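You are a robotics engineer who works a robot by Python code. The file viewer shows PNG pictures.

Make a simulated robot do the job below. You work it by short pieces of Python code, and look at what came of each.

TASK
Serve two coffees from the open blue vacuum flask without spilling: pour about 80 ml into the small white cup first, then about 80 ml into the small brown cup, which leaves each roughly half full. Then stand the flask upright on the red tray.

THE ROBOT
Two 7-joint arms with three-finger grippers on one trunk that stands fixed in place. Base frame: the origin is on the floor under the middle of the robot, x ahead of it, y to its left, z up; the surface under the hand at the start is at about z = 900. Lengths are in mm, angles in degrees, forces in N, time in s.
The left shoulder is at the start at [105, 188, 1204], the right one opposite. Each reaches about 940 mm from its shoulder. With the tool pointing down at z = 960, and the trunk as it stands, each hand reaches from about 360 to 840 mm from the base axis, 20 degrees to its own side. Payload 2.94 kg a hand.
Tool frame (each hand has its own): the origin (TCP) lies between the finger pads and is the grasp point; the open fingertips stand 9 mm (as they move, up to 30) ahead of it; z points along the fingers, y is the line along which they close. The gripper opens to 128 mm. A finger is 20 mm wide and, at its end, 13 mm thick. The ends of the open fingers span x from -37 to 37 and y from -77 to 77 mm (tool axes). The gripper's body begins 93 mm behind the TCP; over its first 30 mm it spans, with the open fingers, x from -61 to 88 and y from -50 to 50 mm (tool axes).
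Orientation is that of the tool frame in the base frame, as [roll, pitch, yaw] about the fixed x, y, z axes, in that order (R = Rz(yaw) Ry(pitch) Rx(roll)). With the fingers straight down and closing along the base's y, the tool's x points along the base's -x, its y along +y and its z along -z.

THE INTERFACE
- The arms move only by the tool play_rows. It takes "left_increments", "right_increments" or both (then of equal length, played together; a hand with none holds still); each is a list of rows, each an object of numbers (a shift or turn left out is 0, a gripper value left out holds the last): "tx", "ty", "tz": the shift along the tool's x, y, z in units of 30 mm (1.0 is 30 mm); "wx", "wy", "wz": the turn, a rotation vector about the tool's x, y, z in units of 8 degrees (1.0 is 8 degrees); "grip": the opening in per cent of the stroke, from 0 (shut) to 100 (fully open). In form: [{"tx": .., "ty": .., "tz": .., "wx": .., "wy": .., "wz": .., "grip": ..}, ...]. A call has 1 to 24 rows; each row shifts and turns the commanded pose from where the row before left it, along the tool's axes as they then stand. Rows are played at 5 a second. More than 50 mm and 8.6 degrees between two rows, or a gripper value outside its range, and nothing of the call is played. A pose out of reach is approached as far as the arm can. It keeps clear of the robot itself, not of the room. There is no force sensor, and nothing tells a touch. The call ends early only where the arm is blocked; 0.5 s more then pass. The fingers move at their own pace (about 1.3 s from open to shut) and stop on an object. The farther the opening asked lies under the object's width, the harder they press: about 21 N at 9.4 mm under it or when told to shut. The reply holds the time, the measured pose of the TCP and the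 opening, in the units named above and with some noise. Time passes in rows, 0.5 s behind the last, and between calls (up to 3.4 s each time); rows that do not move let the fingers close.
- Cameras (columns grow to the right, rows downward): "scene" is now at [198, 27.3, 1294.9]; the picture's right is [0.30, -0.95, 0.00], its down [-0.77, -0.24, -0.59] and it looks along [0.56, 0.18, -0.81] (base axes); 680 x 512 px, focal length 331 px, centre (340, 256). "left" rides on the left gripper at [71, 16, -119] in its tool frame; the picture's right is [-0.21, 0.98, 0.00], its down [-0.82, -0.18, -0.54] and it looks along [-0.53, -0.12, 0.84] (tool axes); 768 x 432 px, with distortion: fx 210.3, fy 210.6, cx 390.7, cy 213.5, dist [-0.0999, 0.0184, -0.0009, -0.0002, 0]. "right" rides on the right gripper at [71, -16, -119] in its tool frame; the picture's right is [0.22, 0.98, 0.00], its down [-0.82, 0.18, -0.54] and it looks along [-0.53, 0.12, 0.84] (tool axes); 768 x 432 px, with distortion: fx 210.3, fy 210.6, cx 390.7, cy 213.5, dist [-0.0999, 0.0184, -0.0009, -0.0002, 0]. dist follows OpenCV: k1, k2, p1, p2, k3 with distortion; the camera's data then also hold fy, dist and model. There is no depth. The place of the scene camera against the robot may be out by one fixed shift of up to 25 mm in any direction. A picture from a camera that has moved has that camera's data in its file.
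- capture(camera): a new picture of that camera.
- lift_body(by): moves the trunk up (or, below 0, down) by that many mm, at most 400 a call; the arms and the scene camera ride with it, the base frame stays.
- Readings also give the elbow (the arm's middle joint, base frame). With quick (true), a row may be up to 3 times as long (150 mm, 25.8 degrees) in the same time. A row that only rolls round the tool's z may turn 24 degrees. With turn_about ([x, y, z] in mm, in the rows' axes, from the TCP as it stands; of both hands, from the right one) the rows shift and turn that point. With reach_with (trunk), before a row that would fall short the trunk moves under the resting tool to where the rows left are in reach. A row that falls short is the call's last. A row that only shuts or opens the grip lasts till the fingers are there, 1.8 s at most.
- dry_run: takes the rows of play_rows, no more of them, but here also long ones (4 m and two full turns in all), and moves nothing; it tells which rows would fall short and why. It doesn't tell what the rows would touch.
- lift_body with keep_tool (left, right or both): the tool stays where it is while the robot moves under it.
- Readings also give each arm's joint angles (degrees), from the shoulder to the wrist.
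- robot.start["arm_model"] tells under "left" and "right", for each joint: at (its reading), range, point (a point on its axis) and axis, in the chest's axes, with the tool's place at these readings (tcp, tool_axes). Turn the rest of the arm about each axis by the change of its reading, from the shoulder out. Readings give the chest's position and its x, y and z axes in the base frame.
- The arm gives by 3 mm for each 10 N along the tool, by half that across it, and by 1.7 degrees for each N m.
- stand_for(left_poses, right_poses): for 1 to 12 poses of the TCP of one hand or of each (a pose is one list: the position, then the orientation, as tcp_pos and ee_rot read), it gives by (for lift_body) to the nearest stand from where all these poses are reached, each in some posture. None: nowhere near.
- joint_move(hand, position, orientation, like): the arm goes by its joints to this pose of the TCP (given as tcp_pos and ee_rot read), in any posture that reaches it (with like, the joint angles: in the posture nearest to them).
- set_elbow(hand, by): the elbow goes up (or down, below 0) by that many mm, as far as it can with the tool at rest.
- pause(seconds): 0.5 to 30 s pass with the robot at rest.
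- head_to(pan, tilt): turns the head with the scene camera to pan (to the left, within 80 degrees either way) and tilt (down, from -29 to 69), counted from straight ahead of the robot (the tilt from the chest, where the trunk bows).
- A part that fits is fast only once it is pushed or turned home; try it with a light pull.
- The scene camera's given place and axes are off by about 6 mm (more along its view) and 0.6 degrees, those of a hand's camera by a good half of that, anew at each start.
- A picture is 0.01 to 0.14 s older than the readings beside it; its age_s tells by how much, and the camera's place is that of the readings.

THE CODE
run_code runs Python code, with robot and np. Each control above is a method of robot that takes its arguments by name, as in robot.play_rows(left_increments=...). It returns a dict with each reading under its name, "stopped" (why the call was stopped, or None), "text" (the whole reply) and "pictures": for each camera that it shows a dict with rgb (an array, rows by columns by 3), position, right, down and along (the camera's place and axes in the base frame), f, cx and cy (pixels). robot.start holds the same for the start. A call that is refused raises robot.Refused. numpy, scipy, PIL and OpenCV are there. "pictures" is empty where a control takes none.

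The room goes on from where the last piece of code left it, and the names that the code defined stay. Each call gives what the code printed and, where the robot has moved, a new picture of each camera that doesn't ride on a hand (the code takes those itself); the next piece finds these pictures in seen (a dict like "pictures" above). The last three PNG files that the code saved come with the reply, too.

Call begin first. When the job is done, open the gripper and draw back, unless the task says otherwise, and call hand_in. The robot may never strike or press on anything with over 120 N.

Request:
begin()

```text
The code runs in /workdir/runs/start0.
time: 0.0
left_tcp_pos: [457.0, 174.1, 1255.8]
left_ee_rot: [-179.9, 0.1, 180.0]
left_grip_width: 127.9
left_joint angles: [130.5, 79.5, -55.9, 109.5, -57.9, 115.2, -109.9]
left_elbow: [331.5, 444.9, 1334.9]
right_tcp_pos: [456.9, -174.8, 1280.3]
right_ee_rot: [179.9, 0.0, 179.9]
right_grip_width: 128.0
right_joint angles: [138.6, 79.9, -63.1, 106.2, -55.6, 115.2, -112.1]
right_elbow: [320.1, -441.9, 1359.5]
trunk travel left (down, up): [-400.0, 147.0]
chest position: [56.2, 0.5, 1192.0]
chest axes: [[0.8757, 0.0, -0.4829], [0.0, 1.0, 0.0], [0.4829, 0.0, 0.8757]]
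head pan, tilt: [17.4, 54.0]
at 0 s; pictures: scene
```

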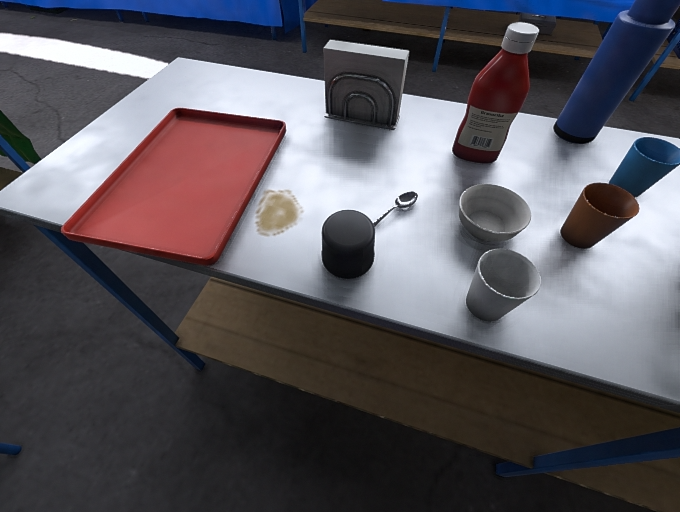

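```python
import json, os
from PIL import Image
print({k:(v if k not in('pictures',) else None) for k,v in robot.start.items() if k!='text'})
def save(p,name,scale=1):
    im=Image.fromarray(p['rgb'])
    if scale!=1: im=im.resize((int(im.width*scale),int(im.height*scale)),Image.LANCZOS)
    im.save(name)
P={}
P['s0']=robot.start['pictures']['scene']
r=robot.head_to(pan=-15,tilt=42)
print(r['text'])
r=robot.capture(camera='scene'); P['s1']=r['pictures']['scene']; save(P['s1'],'s1.png',2)
print({k:v for k,v in P['s1'].items() if k!='rgb'})
r=robot.capture(camera='left'); P['l0']=r['pictures']['left']; save(P['l0'],'l0.png',1.5)
r=robot.capture(camera='right'); P['r0']=r['pictures']['right']; save(P['r0'],'r0.png',1.5)
print({k:v for k,v in P['r0'].items() if k!='rgb'})
```

```text
{'stopped': None, 'time': 0.0, 'left_tcp_pos': [457.0, 174.1, 1255.8], 'left_ee_rot': [-179.9, 0.1, 180.0], 'left_grip_width': 127.9, 'left_joint angles': [130.5, 79.5, -55.9, 109.5, -57.9, 115.2, -109.9], 'left_elbow': [331.5, 444.9, 1334.9], 'right_tcp_pos': [456.9, -174.8, 1280.3], 'right_ee_rot': [179.9, 0.0, 179.9], 'right_grip_width': 128.0, 'right_joint angles': [138.6, 79.9, -63.1, 106.2, -55.6, 115.2, -112.1], 'right_elbow': [320.1, -441.9, 1359.5], 'trunk travel left (down, up)': [-400.0, 147.0], 'chest position': [56.2, 0.5, 1192.0], 'chest axes': [[0.8757, 0.0, -0.4829], [0.0, 1.0, 0.0], [0.4829, 0.0, 0.8757]], 'head pan, tilt': [17.4, 54.0], 'pictures': None, 'arm_model': {'left': {'at': [130.53, 79.54, -55.9, 109.53, -57.91, 115.16, -109.93], 'range': [[-66.0, 170.0], [-23.0, 147.0], [-147.0, 147.0], [2.0, 144.0], [-164.0, 164.0], [-115.0, 115.0], [-172.0, 172.0]], 'point': [[20.0, 125.6, 0.0], [36.4, 188.1, 34.0], [74.9, 270.7, 94.0], [170.8, 443.9, 257.6], [190.1, 368.1, 337.7],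 [204.8, 173.8, 457.0], [231.4, 173.7, 408.9]], 'axis': [[0.0, -0.9553, -0.2955], [-0.6499, -0.2246, 0.7261], [-0.3526, -0.7572, -0.5499], [0.9156, -0.1579, -0.3698], [-0.0641, 0.8505, -0.522], [0.8227, 0.3411, 0.4548], [-0.484, 0.0007, 0.8751]], 'slides': [False, False, False, False, False, False, False], 'tcp': [319.9, 173.6, 248.7], 'tool_axes': [[-0.8751, -0.0003, -0.484], [0.0, 1.0, -0.0007], [0.484, -0.0007, -0.8751]]}, 'right': {'at': [138.64, 79.88, -63.11, 106.23, -55.57, 115.16, -112.07], 'range': [[-66.0, 170.0], [-23.0, 147.0], [-147.0, 147.0], [2.0, 144.0], [-164.0, 164.0], [-115.0, 115.0], [-172.0, 172.0]], 'point': [[20.0, -125.6, 0.0], [34.3, -187.4, 36.1], [67.4, -269.0, 100.7], [150.4, -438.9, 274.3], [171.0, -365.5, 356.3], [192.0, -174.1, 479.3], [218.6, -174.1, 431.2]], 'axis': [[0.0, -0.9553, 0.2955], [0.7505, -0.1953, -0.6313], [0.3032, -0.7471, 0.5915], [-0.935, -0.1132, 0.3362], [0.0921, 0.8377, 0.5383], [-0.8112, 0.3767, -0.4473], [0.4835, 0.0018, -0.8753]], 'slides': [False, False, False, False, False, False, False], 'tcp': [307.1, -173.7, 271.0], 'tool_axes': [[-0.8753, 0.0011, -0.4835], [0.0001, 1.0, 0.0021], [0.4835, 0.0018, -0.8753]]}}}
time: 1.4
left_tcp_pos: [457.0, 174.1, 1255.8]
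left_ee_rot: [-179.9, 0.1, 180.0]
left_grip_width: 127.9
left_joint angles: [130.5, 79.5, -55.9, 109.5, -57.9, 115.2, -109.9]
left_elbow: [331.5, 444.9, 1334.9]
right_tcp_pos: [456.9, -174.8, 1280.3]
right_ee_rot: [179.9, 0.0, 179.9]
right_grip_width: 128.0
right_joint angles: [138.6, 79.9, -63.1, 106.2, -55.6, 115.2, -112.1]
right_elbow: [320.1, -441.9, 1359.5]
trunk travel left (down, up): [-400.0, 147.0]
chest position: [56.2, 0.5, 1192.0]
chest axes: [[0.8757, 0.0, -0.4829], [0.0, 1.0, 0.0], [0.4829, 0.0, 0.8757]]
head pan, tilt: [-14.9, 42.1]
{'position': array([ 213.7,  -27.4, 1315.5]), 'right': array([-0.2577, -0.9662,  0.    ]), 'down': array([-0.6477,  0.1728, -0.742 ]), 'along': array([ 0.717 , -0.1912, -0.6703]), 'f': 330.9, 'cx': 340.0, 'cy': 256.0, 'age_s': 0.038}
{'position': array([ 386.1, -187.9, 1398.9]), 'right': array([-2.144e-01,  9.767e-01,  9.000e-04]), 'down': array([0.822 , 0.18  , 0.5402]), 'along': array([ 0.5276,  0.1165, -0.8414]), 'f': 210.3, 'cx': 390.7, 'cy': 213.5, 'fy': 210.6, 'dist': array([-0.0999,  0.0184, -0.0009, -0.0002,  0.    ]), 'model': 'radial', 'age_s': 0.03}
at 1 s; pictures: scene, s1.png, l0.png, r0.png
```

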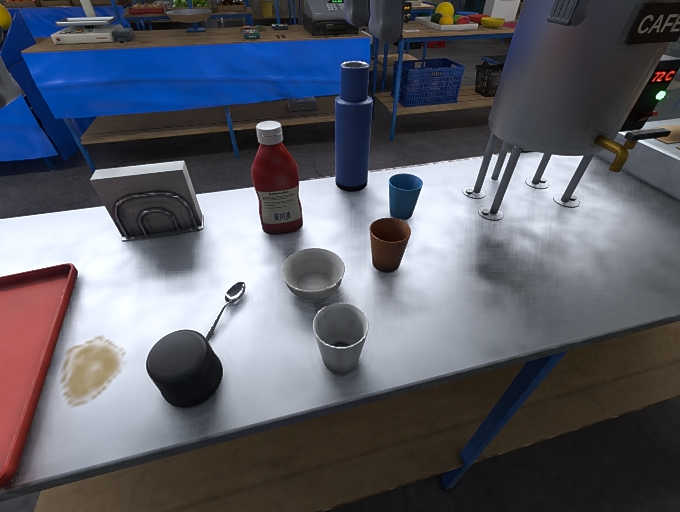

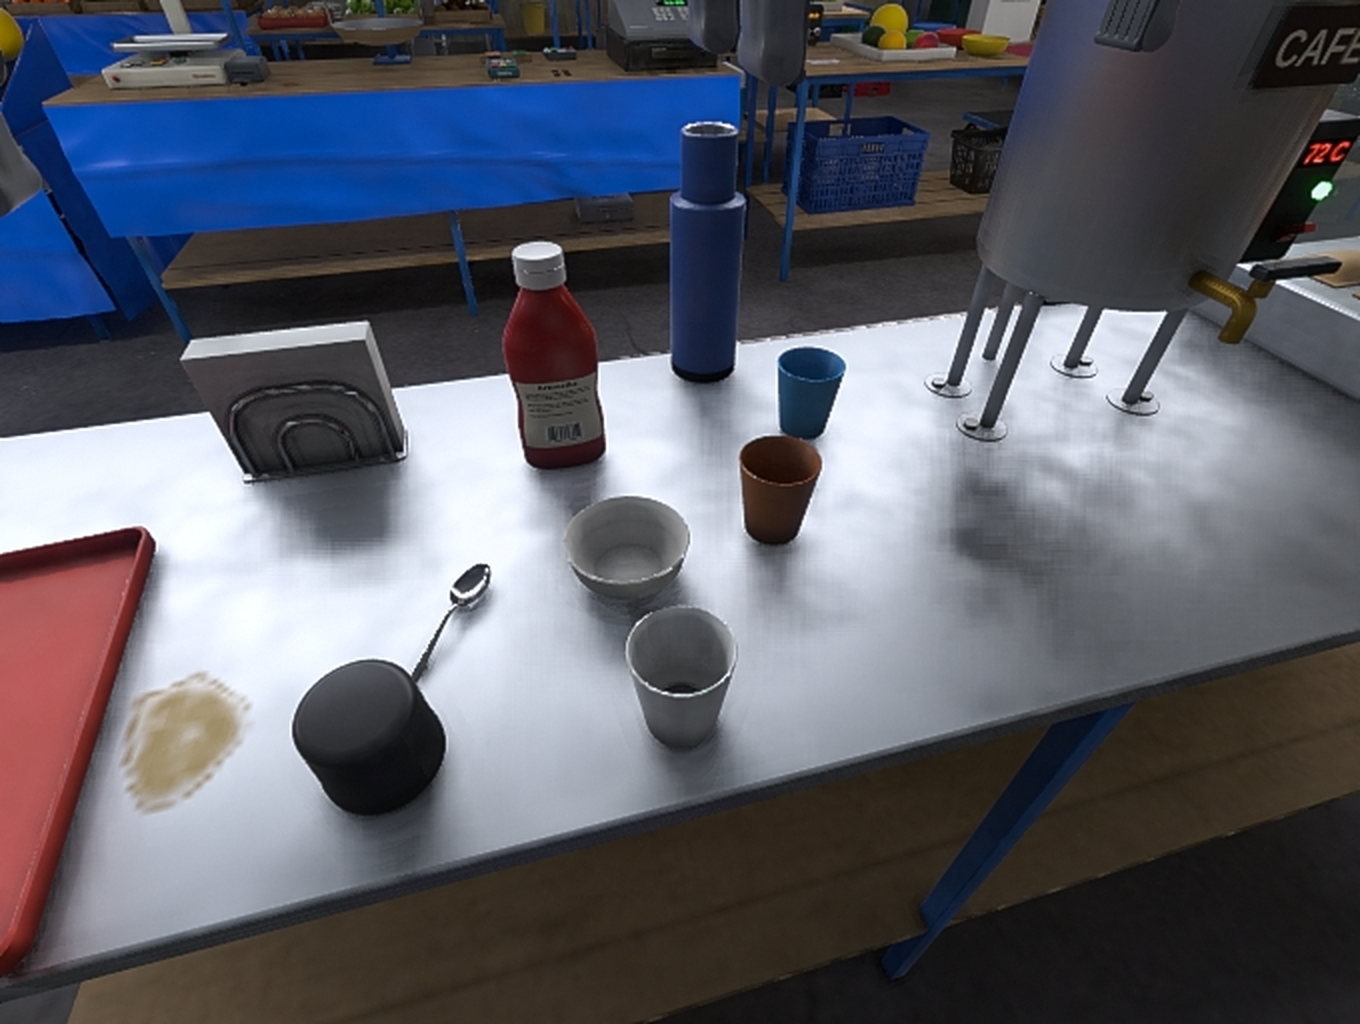

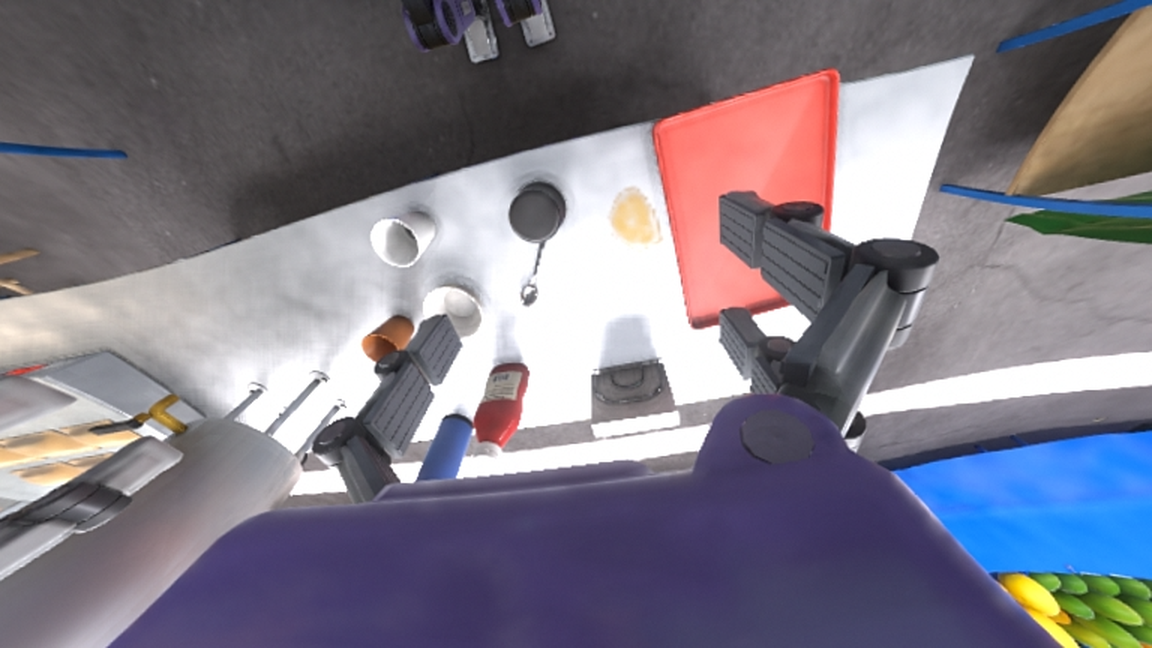

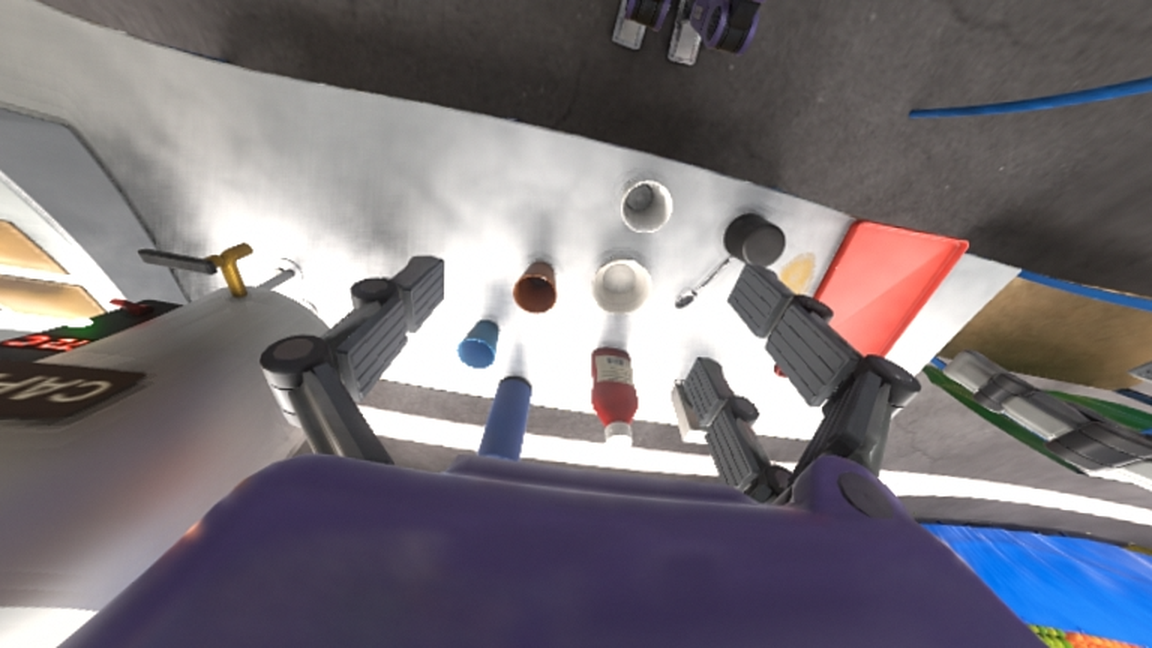

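```python
import cv2
from scipy.spatial.transform import Rotation as Rot
np.set_printoptions(precision=1,suppress=True)
def axes(p): return np.array([p['right'],p['down'],p['along']],float).T
def K(p): return np.array([[p['f'],0,p['cx']],[0,p.get('fy',p['f']),p['cy']],[0,0,1.]])
def ray(p,u,v):
    if 'dist' in p:
        x,y=cv2.undistortPointsIter(np.array([[[u,v]]],float),K(p),np.array(p['dist'],float),None,None,(3,100,1e-9))[0,0]
    else: x,y=(u-p['cx'])/p['f'],(v-p['cy'])/p['f']
    d=axes(p)@np.array([x,y,1.]); return np.array(p['position'],float),d/np.linalg.norm(d)
def onz(p,u,v,z):
    o,d=ray(p,u,v); return o+d*(z-o[2])/d[2]
def proj(p,X):
    X=np.atleast_2d(X); c=(X-np.array(p['position']))@axes(p)
    x,y=c[:,0]/c[:,2],c[:,1]/c[:,2]
    if 'dist' in p:
        k1,k2,p1,p2,k3=p['dist']; r2=x*x+y*y; f=1+k1*r2+k2*r2*r2
        x,y=x*f+2*p1*x*y+p2*(r2+2*x*x),y*f+p1*(r2+2*y*y)+2*p2*x*y
    return np.c_[p['f']*x+p['cx'],p.get('fy',p['f'])*y+p['cy']]
def tri(obs):
    A=np.zeros((3,3));b=np.zeros(3);rs=[]
    for p,u,v in obs:
        o,d=ray(p,u,v);M=np.eye(3)-np.outer(d,d);A+=M;b+=M@o;rs.append((M,o))
    X=np.linalg.solve(A,b); return X,[round(float(np.linalg.norm(M@(X-o))),1) for M,o in rs]
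def crop(p,box,name,s=4,grid=True):
    from PIL import ImageDraw
    rgb=p['rgb'] if isinstance(p,dict) else p
    im=Image.fromarray(rgb).crop(box); im=im.resize((im.width*s,im.height*s),Image.BICUBIC)
    if grid:
        d=ImageDraw.Draw(im)
        for u in range((box[0]//20+1)*20,box[2],20):
            x=(u-box[0]+.5)*s; d.line([x,0,x,8],fill='yellow'); d.text((x+2,8),str(u),fill='yellow')
        for v in range((box[1]//20+1)*20,box[3],20):
            y=(v-box[1]+.5)*s; d.line([0,y,8,y],fill='yellow'); d.text((10,y-4),str(v),fill='yellow')
    im.save(name)
s0,s1,l0,r0=P['s0'],P['s1'],P['l0'],P['r0']
print('white rim',tri([(s0,508.5,273),(s1,340.7,325),(l0,394/1.5,243/1.5),(r0,646/1.5,206/1.5)]))
print('brown rim',tri([(s0,610,200),(s1,390.3,230),(l0,377/1.5,347/1.5),(r0,535/1.5,293/1.5)]))
print('blue rim',tri([(s0,657,151),(s1,405.5,181.5),(r0,477/1.5,352/1.5)]))
print('bowl rim',tri([(s0,494.5,208),(s1,313.5,270.5),(r0,621/1.5,286/1.5)]))
print('spoon',tri([(s0,406,199),(s1,235,292),(l0,529/1.5,294/1.5),(r0,686/1.5,298/1.5)]))
print('ketchup top',tri([(s0,522,28),(s1,269,125),(r0,619/1.5,440/1.5),(l0,488/1.5,452/1.5)]))
print('stain',tri([(s0,277,212),(s1,92,370),(l0,634/1.5,215/1.5)]))
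for n,u,v in [('flaskbase front',351,190),('urn feet',490,214),('uf',474,192),('uf',567,200),('uf',537,182),('table far',330,177),('tf',480,156),('tnear',200,440),('tn',660,322),('whitebase',340,372)]:
    print(n,onz(s1,u,v,900))
for u,v in [(175,108),(286,122),(214,264),(62,232)]: print('tray',onz(s0,u,v,915))
crop(s1,(240,40,480,290),'c1.png',4)
```

```text
white rim (array([459.2, -93.3, 971.6]), [3.8, 2.6, 1.2, 4.3])
brown rim (array([ 613.9, -218.1,  979.3]), [3.8, 2.3, 4.8, 4.8])
blue rim (array([ 740.3, -298.5,  989. ]), [2.6, 2.0, 4.0])
bowl rim (array([594.9, -85. , 941.2]), [2.2, 2.5, 2.3])
spoon (array([607.2,  43.7, 910.2]), [1.6, 1.4, 1.7, 1.4])
ketchup top (array([ 764.7,  -52. , 1106.1]), [7.4, 8.0, 2.4, 17.0])
stain (array([514.2, 231.6, 912.1]), [1.6, 1.1, 1.0])
flaskbase front [ 880.  -232.5  900. ]
urn feet [ 705.8 -497.   900. ]
uf [ 795.7 -513.2  900. ]
uf [ 709.4 -701.1  900. ]
uf [ 797.3 -690.6  900. ]
table far [ 954.6 -198.7  900. ]
tf [ 962.3 -634.9  900. ]
tnear [392.5  93.  900. ]
tn [ 385.6 -581.4  900. ]
whitebase [432.5 -85.7 900. ]
tray [725.6 556.9 915. ]
tray [747.7 313.7 915. ]
tray [396.  273.7 915. ]
tray [379.5 521.1 915. ]
at 1 s; pictures: c1.png
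```

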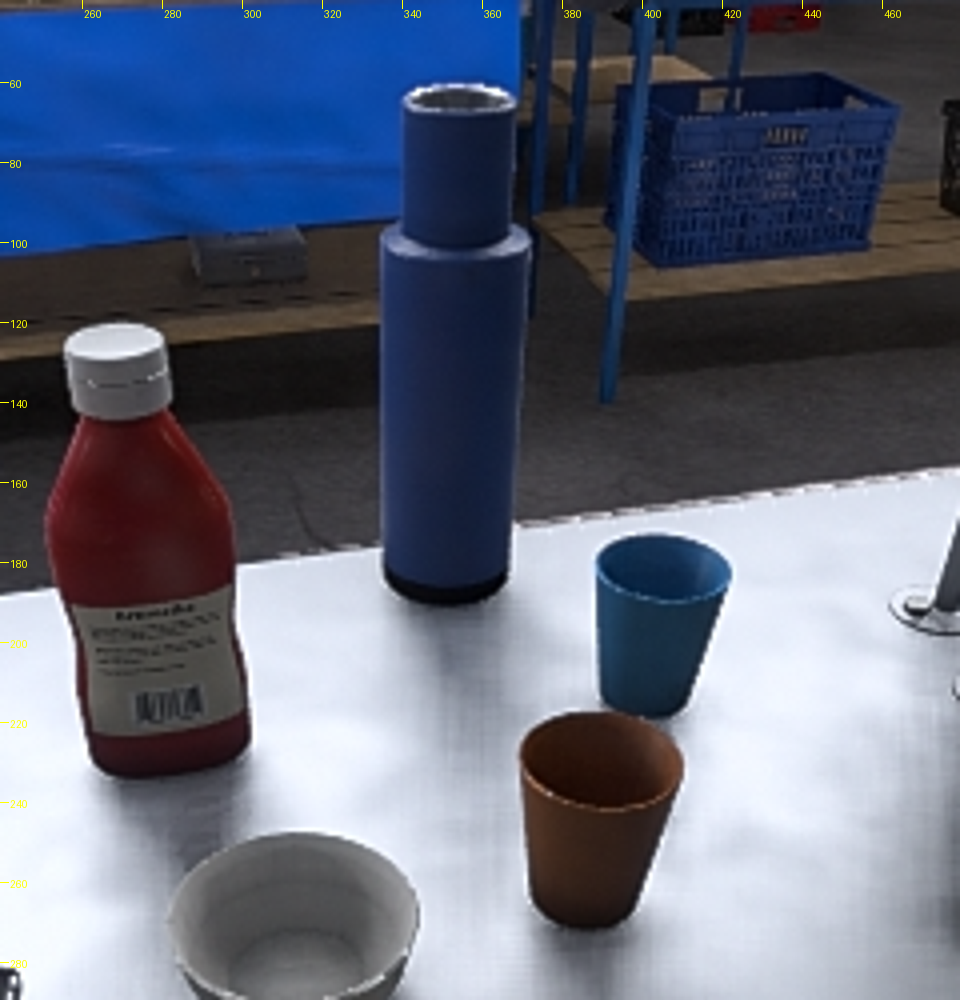

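```python
r=robot.head_to(pan=-40,tilt=25)
P['s2']=robot.capture(camera='scene')['pictures']['scene']; save(P['s2'],'s2.png',2)
o,d=ray(s1,354,64); 
for x in (900,917): print(o+d*(x-o[0])/d[0])
AM=robot.start['arm_model']
def chest(r): return np.array(r['chest position']),np.array(r['chest axes']).T
CH=chest(r); print(CH)
def fk(hand,q,ch=None,full=False):
    ch=ch or CH; m=AM[hand]; R=np.eye(3); t=np.zeros(3); pts=[]
    for i in range(7):
        a=np.array(m['axis'][i]);a/=np.linalg.norm(a); p=np.array(m['point'][i])
        pts.append(ch[0]+ch[1]@(R@p+t))
        Ri=Rot.from_rotvec(a*np.radians(q[i]-m['at'][i])).as_matrix()
        t=R@(p-Ri@p)+t; R=R@Ri
    pos=ch[0]+ch[1]@(R@np.array(m['tcp'])+t); Rm=ch[1]@R@np.array(m['tool_axes']).T
    return (pos,Rm,pts) if full else (pos,Rm)
print(fk('right',r['right_joint angles'],full=True))
from scipy.optimize import least_squares
def ik(hand,pos,Rm,q0,ch=None,w=0.02,margin=3):
    rg=np.array(AM[hand]['range']); lo,hi=rg[:,0]+margin,rg[:,1]-margin
    q0=np.clip(q0,lo+.01,hi-.01)
    def f(q):
        p,R=fk(hand,q,ch); return np.r_[p-pos,300*Rot.from_matrix(R@Rm.T).as_rotvec(),w*(q-q0)]
    s=least_squares(f,q0,bounds=(lo,hi)); return s.x,np.linalg.norm(s.fun[:6])
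def Rside(yaw,tilt=0,pitch=0,up=1):
    # tool z along yaw, tool x up; tilt>0: top of flask goes to the left
    R=np.array([[0,0,1],[0,-1,0],[1,0,0.]]) if up==1 else np.array([[0,0,1],[0,1,0],[-1,0,0.]])
    return Rot.from_euler('z',yaw,degrees=True).as_matrix()@Rot.from_euler('x',-tilt,degrees=True).as_matrix()@Rot.from_euler('y',pitch,degrees=True).as_matrix()@R
rng=np.random.default_rng(0)
def sols(hand,pos,Rm,n=12,ch=None):
    rg=np.array(AM[hand]['range']); out=[]
    for i in range(n):
        q,e=ik(hand,np.array(pos,float),Rm,rng.uniform(rg[:,0],rg[:,1]),ch,w=0.005)
        if e<1: out.append(q); print(q,'elbow',fk(hand,q,ch,True)[2][3])
    return out
for nm,pos,Rm in [('grasp',[917,-244,1065],Rside(0)),('white',[459,-220,1010],Rside(0,82)),('brown',[583,-334,1010],Rside(-10,85)),('tray',[560,380,1070],Rside(55))]:
    print(nm); sols('right',pos,Rm)
```

```text
[ 900.  -238.2 1163.4]
[ 917.  -243.4 1159.6]
(array([  56.2,    0.5, 1192. ]), array([[ 0.9,  0. ,  0.5],
       [ 0. ,  1. ,  0. ],
       [-0.5,  0. ,  0.9]]))
(array([ 456.2, -173.6, 1280.9]), array([[-1.,  0.,  0.],
       [ 0.,  1.,  0.],
       [-0.,  0., -1.]]), [array([  73.7, -125.1, 1182.3]), array([ 103.7, -186.9, 1207. ]), array([ 163.8, -268.5, 1247.6]), array([ 320.3, -438.5, 1359.4]), array([ 378.1, -365.2, 1421.3]), array([ 456.1, -173.9, 1518.9]), array([ 456.1, -173.9, 1463.9])])
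grasp
[ 97.1  62.5 -78.   75.6 158.5  38.2 115.5] elbow [ 396.9 -405.7 1154.9]
[ 111.6   -8.4  103.2   75.6 -161.    45.3  -98.8] elbow [ 421.6  -30.2 1108.4]
[  69.4   23.5    7.8   74.5    4.   -26.5 -169. ] elbow [ 364.4 -265.1  944.7]
[  79.9    0.8   44.8   75.1 -161.    32.6  -44.6] elbow [ 380.1 -127.   961. ]
[  70.2   38.8  -14.1   74.5   -8.6  -27.2 -131.8] elbow [ 366.  -341.2  984.4]
[  71.6   43.2  -21.1   74.6  -11.8  -28.1 -121.3] elbow [ 368.2 -359.4 1002.3]
[ 80.8  55.7 -47.   75.1 161.   32.5  89.8] elbow [ 379.9 -399.8 1074.6]
[ 99.1  62.8 -81.5  75.6 -21.5 -38.8 -62. ] elbow [ 398.8 -404.3 1163.4]
[  79.9    0.8   44.8   75.1 -161.    32.6  -44.6] elbow [ 380.  -127.1  961. ]
white
brown
[ 15.3  54.2  -1.8 133.9 -28.6 -51.  169. ] elbow [  77.9 -487.2  957.1]
[ 18.2  71.1 -12.9 134.  146.8  60.4   7.9] elbow [ 114.8 -533.9 1041. ]
[  29.2   -4.4   31.   134.7 -161.    43.4 -104.4] elbow [ 102.1 -168.8  815.7]
[ 19.4  19.5  15.6 134.1  -4.  -39.5 117.6] elbow [  60.8 -318.1  835.5]
[  29.2   -4.4   31.   134.7 -161.    43.4 -104.4] elbow [ 102.1 -168.9  815.7]
[ 15.3  54.2  -1.8 133.9 -28.6 -51.  169. ] elbow [  77.9 -487.2  957.1]
[123.8  -9.8 144.  134.9  29.  -96.8 -18.8] elbow [ 413.7    2.6 1160. ]
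[ 53.2  94.2 -60.9 135.7 145.4  77.   33.9] elbow [ 202.3 -544.1 1180.9]
[ 22.8   8.9  21.6 134.3   6.6 -39.8  98.8] elbow [  73.3 -253.4  818.7]
[ 70.   95.8 -80.4 136.  145.   79.9  38. ] elbow [ 219.9 -537.8 1202.7]
tray
[104.6  20.  -80.2  97.7 161.   45.8  96. ] elbow [ 455.8 -149.1 1103.1]
[  68.1   -2.9  -40.1   96.6    0.7  -36.6 -158.9] elbow [309.4 -87.1 906.2]
[ 126.5   19.3 -103.6   97.7  -19.9  -54.3  -53.3] elbow [ 460.4 -109.  1231.4]
[113.3  20.8 -89.4  97.8 159.9  49.1 108.6] elbow [ 464.3 -138.9 1154.9]
[ 56.3 -20.  -25.7  95.9  11.4 -39.  165.3] elbow [218.8 -14.  890.1]
[ 162.3   -6.3 -143.1   96.4   -7.3  -66.8    1. ] elbow [ 323.7   58.8 1366.7]
at 3 s; pictures: scene, s2.png
```

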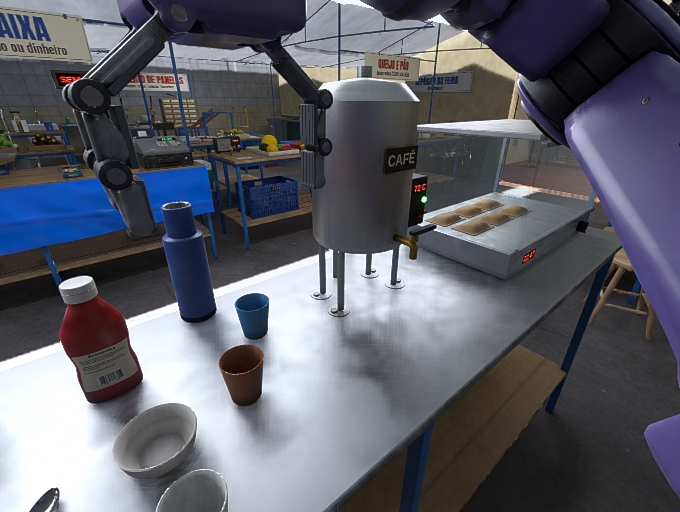

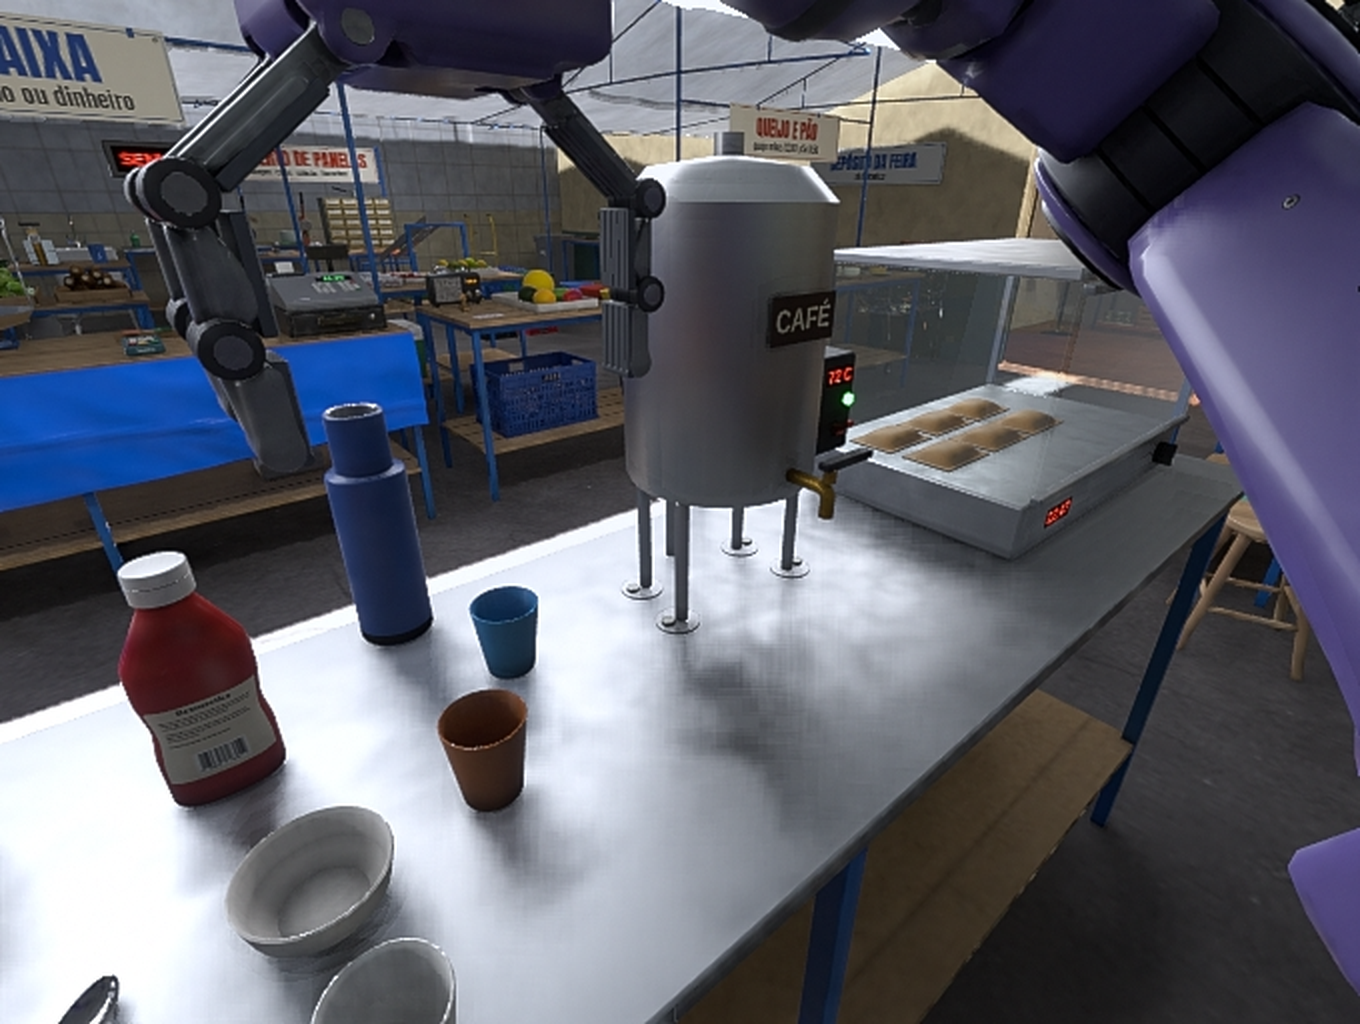

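```python
LAST={}
def upd(r):
    global LAST,CH
    LAST=r; CH=chest(r); return r
def meas(hand,r=None):
    r=r or LAST
    return np.array(r[hand+'_tcp_pos']),Rot.from_euler('xyz',r[hand+'_ee_rot'],degrees=True).as_matrix()
def snap(cam,name=None):
    r=robot.capture(camera=cam); p=r['pictures'][cam]
    if name: P[name]=p
    return p
def show(r=None):
    r=r or LAST
    print('t',r['time'],'stopped',r['stopped'],'chest',r['chest position'])
    for h in ('left','right'): print(' ',h,r[h+'_tcp_pos'],r[h+'_ee_rot'],r[h+'_grip_width'],r[h+'_joint angles'],'elbow',r[h+'_elbow'])
CHS={0:CH}
upd(robot.lift_body(by=70)); show(); print(LAST['chest axes']); CHS[70]=CH
upd(robot.lift_body(by=70)); show(); print(LAST['chest axes']); CHS[140]=CH
upd(robot.head_to(pan=-30,tilt=45)); snap('scene','s3'); snap('right','r1'); snap('left','l1')
save(P['s3'],'s3.png',2)
print(P['s3']['position'])
```

```text
t 4.1 stopped None chest [36.0, -0.8, 1264.0]
  left [457.9, 173.8, 1324.4] [-179.9, -0.1, -179.9] 127.9 [120.4, 76.3, -54.3, 106.6, -60.8, 115.0, -112.4] elbow [317.8, 438.5, 1406.8]
  right [458.0, -174.9, 1347.8] [179.9, -0.2, 180.0] 128.0 [127.6, 76.8, -60.6, 103.4, -58.3, 115.0, -114.5] elbow [309.8, -432.5, 1430.4]
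[[0.9282, 0.0, -0.3722], [0.0, 1.0, 0.0], [0.3722, 0.0, 0.9282]]
t 5.5 stopped None chest [-7.7, 0.8, 1334.8]
  left [458.1, 174.6, 1390.7] [179.8, -0.3, -179.9] 127.9 [105.7, 68.7, -54.6, 98.4, -66.4, 115.1, -118.5] elbow [290.1, 421.2, 1475.5]
  right [458.6, -172.9, 1417.8] [-179.9, -0.6, 179.9] 127.5 [111.8, 69.0, -59.7, 95.1, -63.6, 115.3, -120.3] elbow [282.5, -415.8, 1500.1]
[[0.9877, 0.0, -0.1561], [0.0, 1.0, -0.0001], [0.1561, 0.0001, 0.9877]]
[ 102.2  -51.7 1467.5]
at 7 s; pictures: scene, s3.png
```

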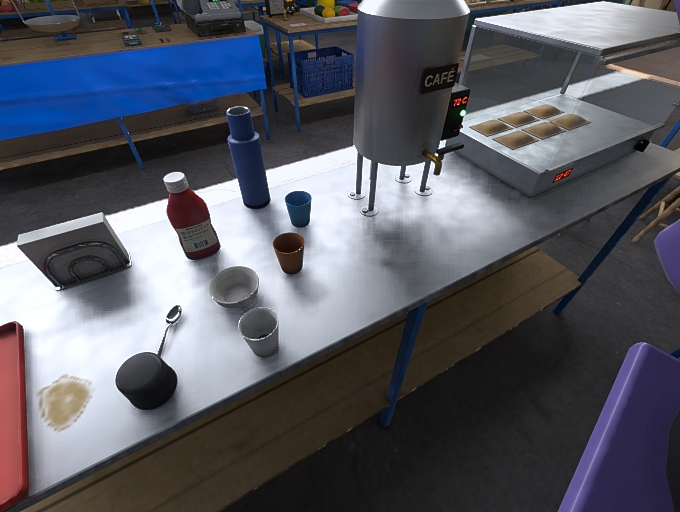

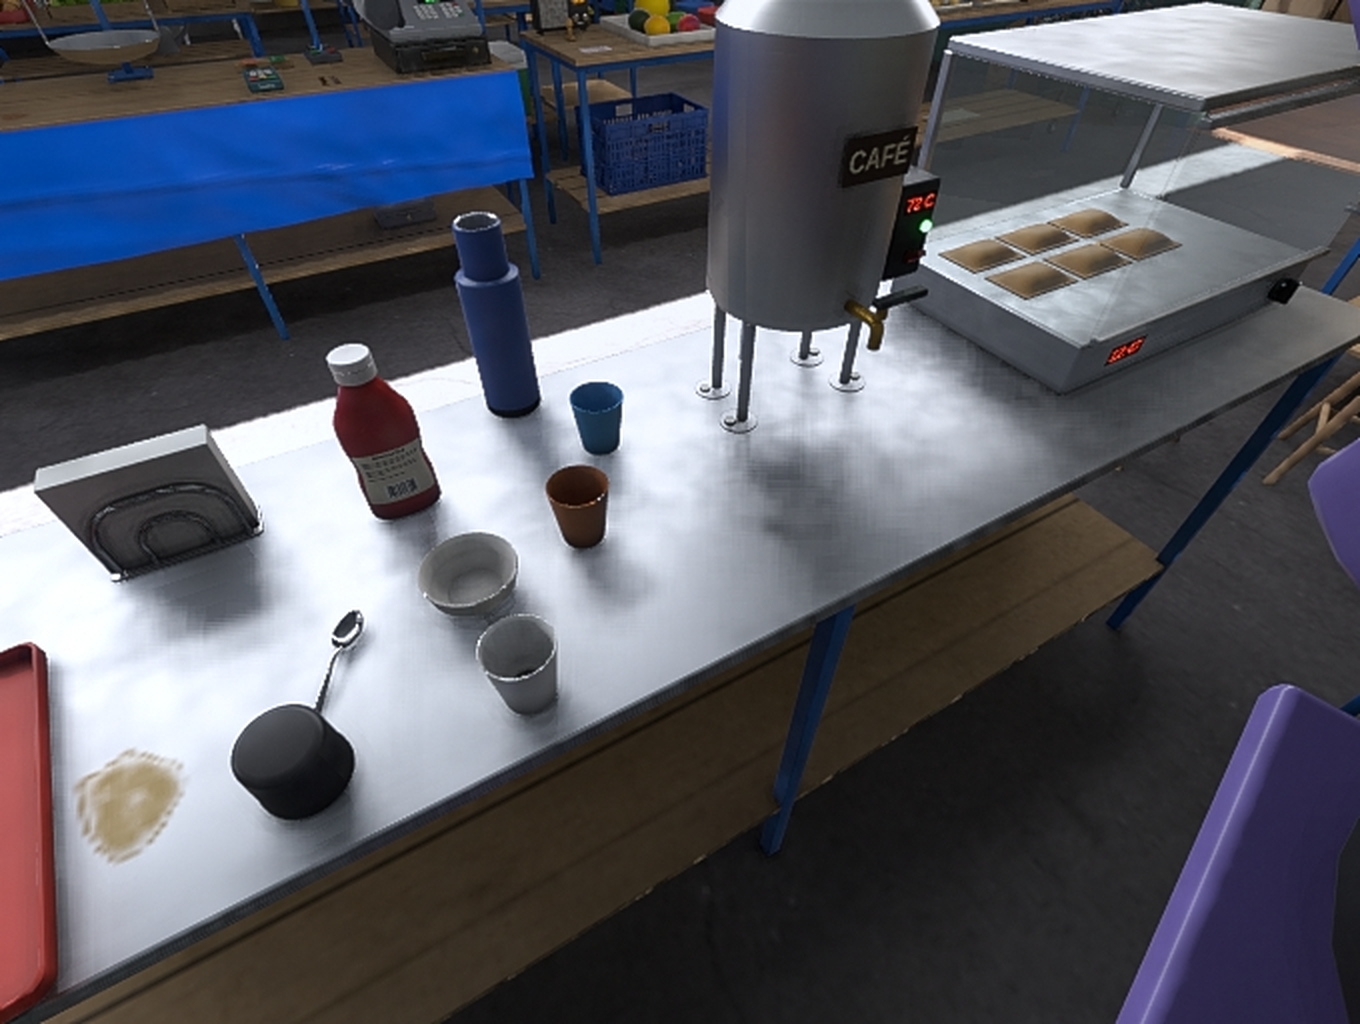

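```python
s2,s3=P['s2'],P['s3']
print('flask top',tri([(s1,354,63.7),(s3,238,110.5),(s2,176.5,205.5)]))
print('tap tip',tri([(s1,616,168),(s3,437,173),(s2,413,258),(r0,247/1.5,248/1.5)]))
print('tap handle end',tri([(s1,669,132),(s3,463,146),(s2,436,227),(r0,140/1.5,256/1.5)]))
print('foot',tri([(s1,490.5,214),(s3,369,211),(s2,338.5,311)]))
print('foot',tri([(s1,567,200.5),(s3,423.5,191),(s2,394.5,284.5)]))
def family(hand,pos,Rm,q0,ch,zs):
    rg=np.array(AM[hand]['range']); lo,hi=rg[:,0],rg[:,1]
    for z in zs:
        def f(q):
            p,R,pts=fk(hand,q,ch,True); return np.r_[p-pos,300*Rot.from_matrix(R@Rm.T).as_rotvec(),0.2*(pts[3][2]-z),0.002*(q-q0)]
        s=least_squares(f,np.clip(q0,lo+1,hi-1),bounds=(lo,hi)); print('   ',s.x,'err %.1f'%np.linalg.norm(s.fun[:6]),'elbow',fk(hand,s.x,ch,True)[2][3])
for h in (0,70,140):
    print('trunk',h)
    for nm,pos,Rm,q0 in [('grasp',[917,-244,1040],Rside(-12,0,8),[99,63,-81,76,-21,-39,-62]),('white',[490,-200,1020],Rside(15,85,8),[40,70,-40,135,-30,-70,-150]),('white up',[490,-200,1060],Rside(15,0,8),[40,70,-40,135,-30,-70,-60]),('brown',[614,-330,1020],Rside(0,88,8),[60,70,-60,125,-30,-70,-150]),('tray',[560,380,1045],Rside(50,0,8),[126,19,-104,98,-20,-54,-53])]:
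        print(nm); family('right',np.array(pos,float),Rm,np.array(q0,float),CHS[h],[1080,1180,1260])
```

```text
flask top (array([ 891.5, -235.9, 1164.9]), [0.9, 1.2, 1.4])
tap tip (array([ 583. , -588.8, 1055.4]), [6.7, 3.5, 2.7, 12.1])
tap handle end (array([ 589.8, -665.5, 1103.2]), [8.2, 1.5, 4.1, 12.0])
foot (array([ 696.2, -487.3,  908.9]), [1.3, 1.1, 1.9])
foot (array([ 691.3, -675.3,  913.4]), [1.5, 1.4, 2.9])
trunk 0
grasp
    [ 85.2  51.9 -50.6  74.3  -7.7 -49.5 -97.6] err 0.0 elbow [ 400.  -373.2 1080. ]
    [105.4  58.3 -88.7  74.7  -0.5 -51.  -72. ] err 0.0 elbow [ 420.4 -373.  1180. ]
    [ 124.7   53.5 -124.3   74.4    6.1  -50.1  -48.5] err 0.0 elbow [ 438.1 -326.4 1260. ]
white
    [  17.3   72.1  -27.1  144.   -50.2  -55.6 -167. ] err 35.4 elbow [ 108.4 -534.4 1040.9]
    [  32.    83.7  -46.4  144.   -53.4  -66.1 -155.5] err 39.2 elbow [ 164.8 -545.6 1103.9]
    [ 116.1   74.5 -147.   144.   -51.1 -103.7 -131.1] err 36.2 elbow [ 355.5 -452.2 1236.6]
white up
    [  4.1  76.1   3.3 144.  -18.6 -32.2 -94.4] err 54.3 elbow [  73.9 -551.  1087.3]
    [-66.  115.2  57.5 144.  -41.7 -59.1 -52.8] err 35.2 elbow [ 187.8 -530.5 1271.1]
    [-66.  114.8  57.8 144.  -41.6 -58.5 -52.8] err 35.2 elbow [ 185.5 -531.2 1271.6]
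brown
    [  26.7   78.2  -20.2  130.8  -30.   -60.6 -169.3] err 0.0 elbow [ 153.7 -541.8 1080. ]
    [  55.4   93.4  -58.2  132.1  -31.6  -71.1 -150.3] err 0.0 elbow [ 209.1 -541.9 1180. ]
    [ 115.3   92.2 -128.5  131.9  -32.8  -80.9 -134.4] err 0.0 elbow [ 269.8 -509.2 1260. ]
tray
    [101.3  16.8 -75.5  97.7  -6.9 -52.3 -98. ] err 0.0 elbow [ 447.1 -135.8 1080. ]
    [118.   18.6 -92.6  97.9  -6.6 -54.6 -74.5] err 0.0 elbow [ 462.9 -117.6 1180. ]
    [ 132.1   16.  -107.2   97.7   -5.4  -56.3  -54.7] err 0.0 elbow [ 449.8  -81.8 1260. ]
trunk 70
grasp
    [  70.5   35.5  -33.1   60.5  -23.2  -38.4 -103.8] err 0.0 elbow [ 371.6 -316.1 1080. ]
    [ 87.5  47.2 -76.9  61.1 -11.5 -45.2 -72.4] err 0.0 elbow [ 403.2 -344.1 1180. ]
    [ 105.6   45.3 -116.    61.    -0.3  -47.1  -47.1] err 0.0 elbow [ 429.4 -308.6 1260. ]
white
    [  15.6   65.8  -37.8  139.2  -53.2  -57.  -168.7] err 0.0 elbow [  89.7 -518.5 1080. ]
    [  52.8   79.5  -83.3  140.3  -54.6  -79.7 -151.1] err 0.0 elbow [ 213.8 -525.1 1180. ]
    [  96.4   69.7 -135.8  139.4  -49.5 -102.5 -133.6] err 0.0 elbow [ 337.5 -454.2 1260. ]
white up
    [   5.3   62.4  -12.6  144.   -21.5  -39.3 -107.9] err 6.6 elbow [  43.5 -517.6 1076.9]
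    [ 15.5  80.  -29.4 144.  -36.3 -48.2 -81.9] err 9.6 elbow [ 105.  -550.9 1167.1]
    [ 35.   89.8 -53.9 144.  -43.5 -55.9 -67.7] err 14.1 elbow [ 154.5 -551.9 1227.5]
brown
    [  22.5   64.8  -26.1  120.   -41.   -53.3 -169.6] err 0.0 elbow [ 126.1 -513.4 1080. ]
    [  44.8   80.3  -58.8  121.   -40.4  -67.9 -150.4] err 0.0 elbow [ 195.9 -532.2 1180. ]
    [  82.7   82.8 -106.2  121.3  -37.5  -80.2 -134.6] err 0.0 elbow [ 267.5 -508.  1260. ]
tray
    [  82.5   10.7  -71.7   88.6  -16.5  -42.8 -102.4] err 0.0 elbow [ 391.  -137.5 1080. ]
    [100.2  13.6 -91.1  88.8 -17.  -48.8 -75.2] err 0.0 elbow [ 430.1 -121.5 1180. ]
    [ 114.6   11.2 -106.8   88.7  -14.9  -53.4  -54.7] err 0.0 elbow [ 432.8  -83.8 1260. ]
trunk 140
grasp
    [ 65.1   9.8  16.   26.2 -92.2 -11.3 -86.4] err 9.7 elbow [ 349.6 -194.7 1157.7]
    [  70.1   11.1   18.    15.4 -119.7  -12.9  -59.8] err 3.3 elbow [ 365.7 -194.  1188.4]
    [  85.1   18.8 -147.    20.5   15.1  -28.3  -27.3] err 5.4 elbow [ 383.7 -202.6 1234.3]
white
    [   3.2   49.6  -35.3  122.4  -61.1  -40.8 -167.6] err 0.0 elbow [  17.1 -462.7 1080. ]
    [  31.    66.5  -72.6  123.4  -59.4  -67.  -149.4] err 0.0 elbow [ 142.9 -506.5 1180. ]
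    [  65.3   64.8 -115.1  123.3  -52.4  -88.8 -134.5] err 0.0 elbow [ 259.8 -469.2 1260. ]
white up
    [  -1.8   48.   -18.8  130.2  -20.8  -28.7 -119.3] err 0.0 elbow [  -8.5 -461.8 1080. ]
    [ 13.1  68.7 -42.4 131.  -42.6 -42.8 -81.9] err 0.0 elbow [  71.7 -525.6 1180. ]
    [ 39.4  78.5 -75.6 131.9 -48.6 -57.1 -63.8] err 0.0 elbow [ 150.1 -532.  1260. ]
brown
    [  14.4   48.   -27.2  102.8  -52.6  -40.3 -168.6] err 0.0 elbow [  85.4 -453.8 1080. ]
    [  33.1   64.8  -59.4  103.6  -48.6  -59.4 -148.4] err 0.0 elbow [ 160.  -499.4 1180. ]
    [  59.3   68.9  -96.2  103.9  -41.7  -73.8 -133. ] err 0.0 elbow [ 235.4 -487.7 1260. ]
tray
    [  54.4   -2.   -57.6   71.5  -22.2  -23.3 -120.1] err 0.0 elbow [ 275.9 -110.8 1080. ]
    [ 75.6   5.3 -85.7  72.  -31.1 -35.2 -74.3] err 0.0 elbow [ 352.9 -117.4 1180. ]
    [  91.1    3.7 -105.8   71.9  -27.6  -43.9  -50.4] err 0.0 elbow [ 373.9  -82.7 1260. ]
at 7 s; pictures: none, as the robot has not moved
```

```python
def eul(R): return [float(a) for a in Rot.from_matrix(R).as_euler('xyz',degrees=True)]
CMD={}
def sync(hand): CMD[hand]=meas(hand)
def mkrows(p,R,poses):
    rows=[]
    for p2,R2 in poses:
        t=R.T@(p2-p)/30; w=np.degrees(Rot.from_matrix(R.T@R2).as_rotvec())/8
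        rows.append(dict(tx=float(t[0]),ty=float(t[1]),tz=float(t[2]),wx=float(w[0]),wy=float(w[1]),wz=float(w[2])))
        p,R=p2,R2
    return rows
def interp(p,R,p2,R2,mm=20,deg=5,smooth=False,n=None):
    rv=Rot.from_matrix(R.T@R2).as_rotvec()
    k=1.5 if smooth else 1
    n=n or max(1,int(np.ceil(k*max(np.linalg.norm(p2-p)/mm,np.degrees(np.linalg.norm(rv))/deg))))
    ss=np.arange(1,n+1)/n
    if smooth: ss=ss*ss*(3-2*ss)
    return [(p+(p2-p)*s,R@Rot.from_rotvec(rv*s).as_matrix()) for s in ss]
def play(hand,poses,**kw):
    for i in range(0,len(poses),24):
        ch=poses[i:i+24]; rows=mkrows(*CMD[hand],ch)
        r=upd(robot.play_rows(**{hand+'_increments':rows},**kw)); CMD[hand]=ch[-1]
        if r['stopped']:
            print('STOPPED',r['stopped']); sync(hand); return False
    return True
def err(hand):
    p,R=meas(hand); return p-CMD[hand][0],np.degrees(Rot.from_matrix(R@CMD[hand][1].T).as_rotvec())
def goto(hand,p2,R2=None,mm=20,deg=5,smooth=False,**kw):
    p,R=CMD[hand]; R2=R if R2 is None else R2
    ok=play(hand,interp(p,R,np.array(p2,float),R2,mm,deg,smooth),**kw); print(hand,'at',meas(hand)[0],'err',*err(hand)); return ok
def dry(hand,poses):
    r=robot.dry_run(**{hand+'_increments':mkrows(*CMD[hand],poses)}); print(r['text'])
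def grip(hand,g): return upd(robot.play_rows(**{hand+'_increments':[dict(grip=g)]}))
sync('left');sync('right')
pt,Rt=np.array([620,-260,1250.]),Rside(0,0,8)
qt,e=ik('right',pt,Rt,np.array([60,70,-65,110,-30,-45,-70.]));print(qt,e)
q0=np.array(LAST['right_joint angles'])
for s in np.linspace(0,1,9):
    p,R,pts=fk('right',q0+(qt-q0)*s,full=True); print(p,R[:,2]*100,'wrist',pts[5],'elbow',pts[3])
```

```text
[ 65.3  85.5 -65.8 128.2  -3.4 -58.  -79.7] 0.006471575702597881
[ 457.  -173.5 1420. ] [  -0.2    0.  -100. ] wrist [ 457.5 -173.5 1658. ] elbow [ 281.9 -416.  1502.2]
[ 466.9 -104.1 1382. ] [ -1.2  33.9 -94.1] wrist [ 469.6 -184.7 1605.9] elbow [ 279.4 -432.3 1477.9]
[ 474.7  -44.2 1370.6] [ -0.3  63.9 -76.9] wrist [ 475.4 -196.3 1553.7] elbow [ 273.7 -448.1 1454.9]
[ 492.1   -5.7 1378. ] [  7.3  85.  -52.2] wrist [ 474.7 -207.9 1502.2] elbow [ 264.9 -463.2 1433.5]
[ 524.6    3.1 1389.9] [ 23.9  93.5 -26.2] wrist [ 467.7 -219.5 1452.2] elbow [ 253.5 -477.4 1414. ]
[ 568.5  -22.1 1390.1] [47.8 87.6 -6.1] wrist [ 454.8 -230.7 1404.5] elbow [ 239.7 -490.7 1396.9]
[ 610.9  -79.8 1366.5] [73.4 67.9  2.8] wrist [ 436.2 -241.3 1360. ] elbow [ 224.1 -502.9 1382.1]
[ 633.5 -162.9 1316.9] [92.9 37.1 -1. ] wrist [ 412.5 -251.2 1319.4] elbow [ 206.9 -513.9 1370.1]
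[ 620. -260. 1250.] [ 99.    0.  -13.9] wrist [ 384.3 -260.  1283.2] elbow [ 188.7 -523.8 1360.7]
at 7 s; pictures: none, as the robot has not moved
```

```python
goto('left',[480,340,1300],mm=30)
snap('left','l2')
pt=np.array([620,-280,1290.])
upd(robot.joint_move(hand='right',position=pt.tolist(),orientation=eul(Rt),like=[65,80,-66,125,-10,-55,-78])); show(); CMD['right']=(pt,Rt); print(err('right'))
upd(robot.head_to(pan=-25,tilt=40))
snap('right','r2'); save(P['r2'],'a.png',1.5); save(P['l2'],'b.png',1.5)
```

```text
left at [ 477.5  342.  1299.6] err [-2.5  2.  -0.4] [ 0.  -0.1  0. ]
t 13.0 stopped None chest [-11.3, -0.4, 1336.0]
  left [478.3, 342.0, 1300.4] [180.0, 0.1, -180.0] 127.9 [97.9, 88.6, -68.7, 98.6, -71.9, 101.7, -145.4] elbow [192.5, 502.0, 1458.9]
  right [619.6, -279.4, 1290.0] [-179.3, -82.0, -0.8] 128.0 [74.7, 91.2, -72.3, 128.2, 1.5, -53.7, -78.4] elbow [168.1, -528.6, 1401.8]
(array([-0.4,  0.6,  0. ]), array([ 0.1, -0. , -0.1]))
at 14 s; pictures: scene, a.png, b.png
```

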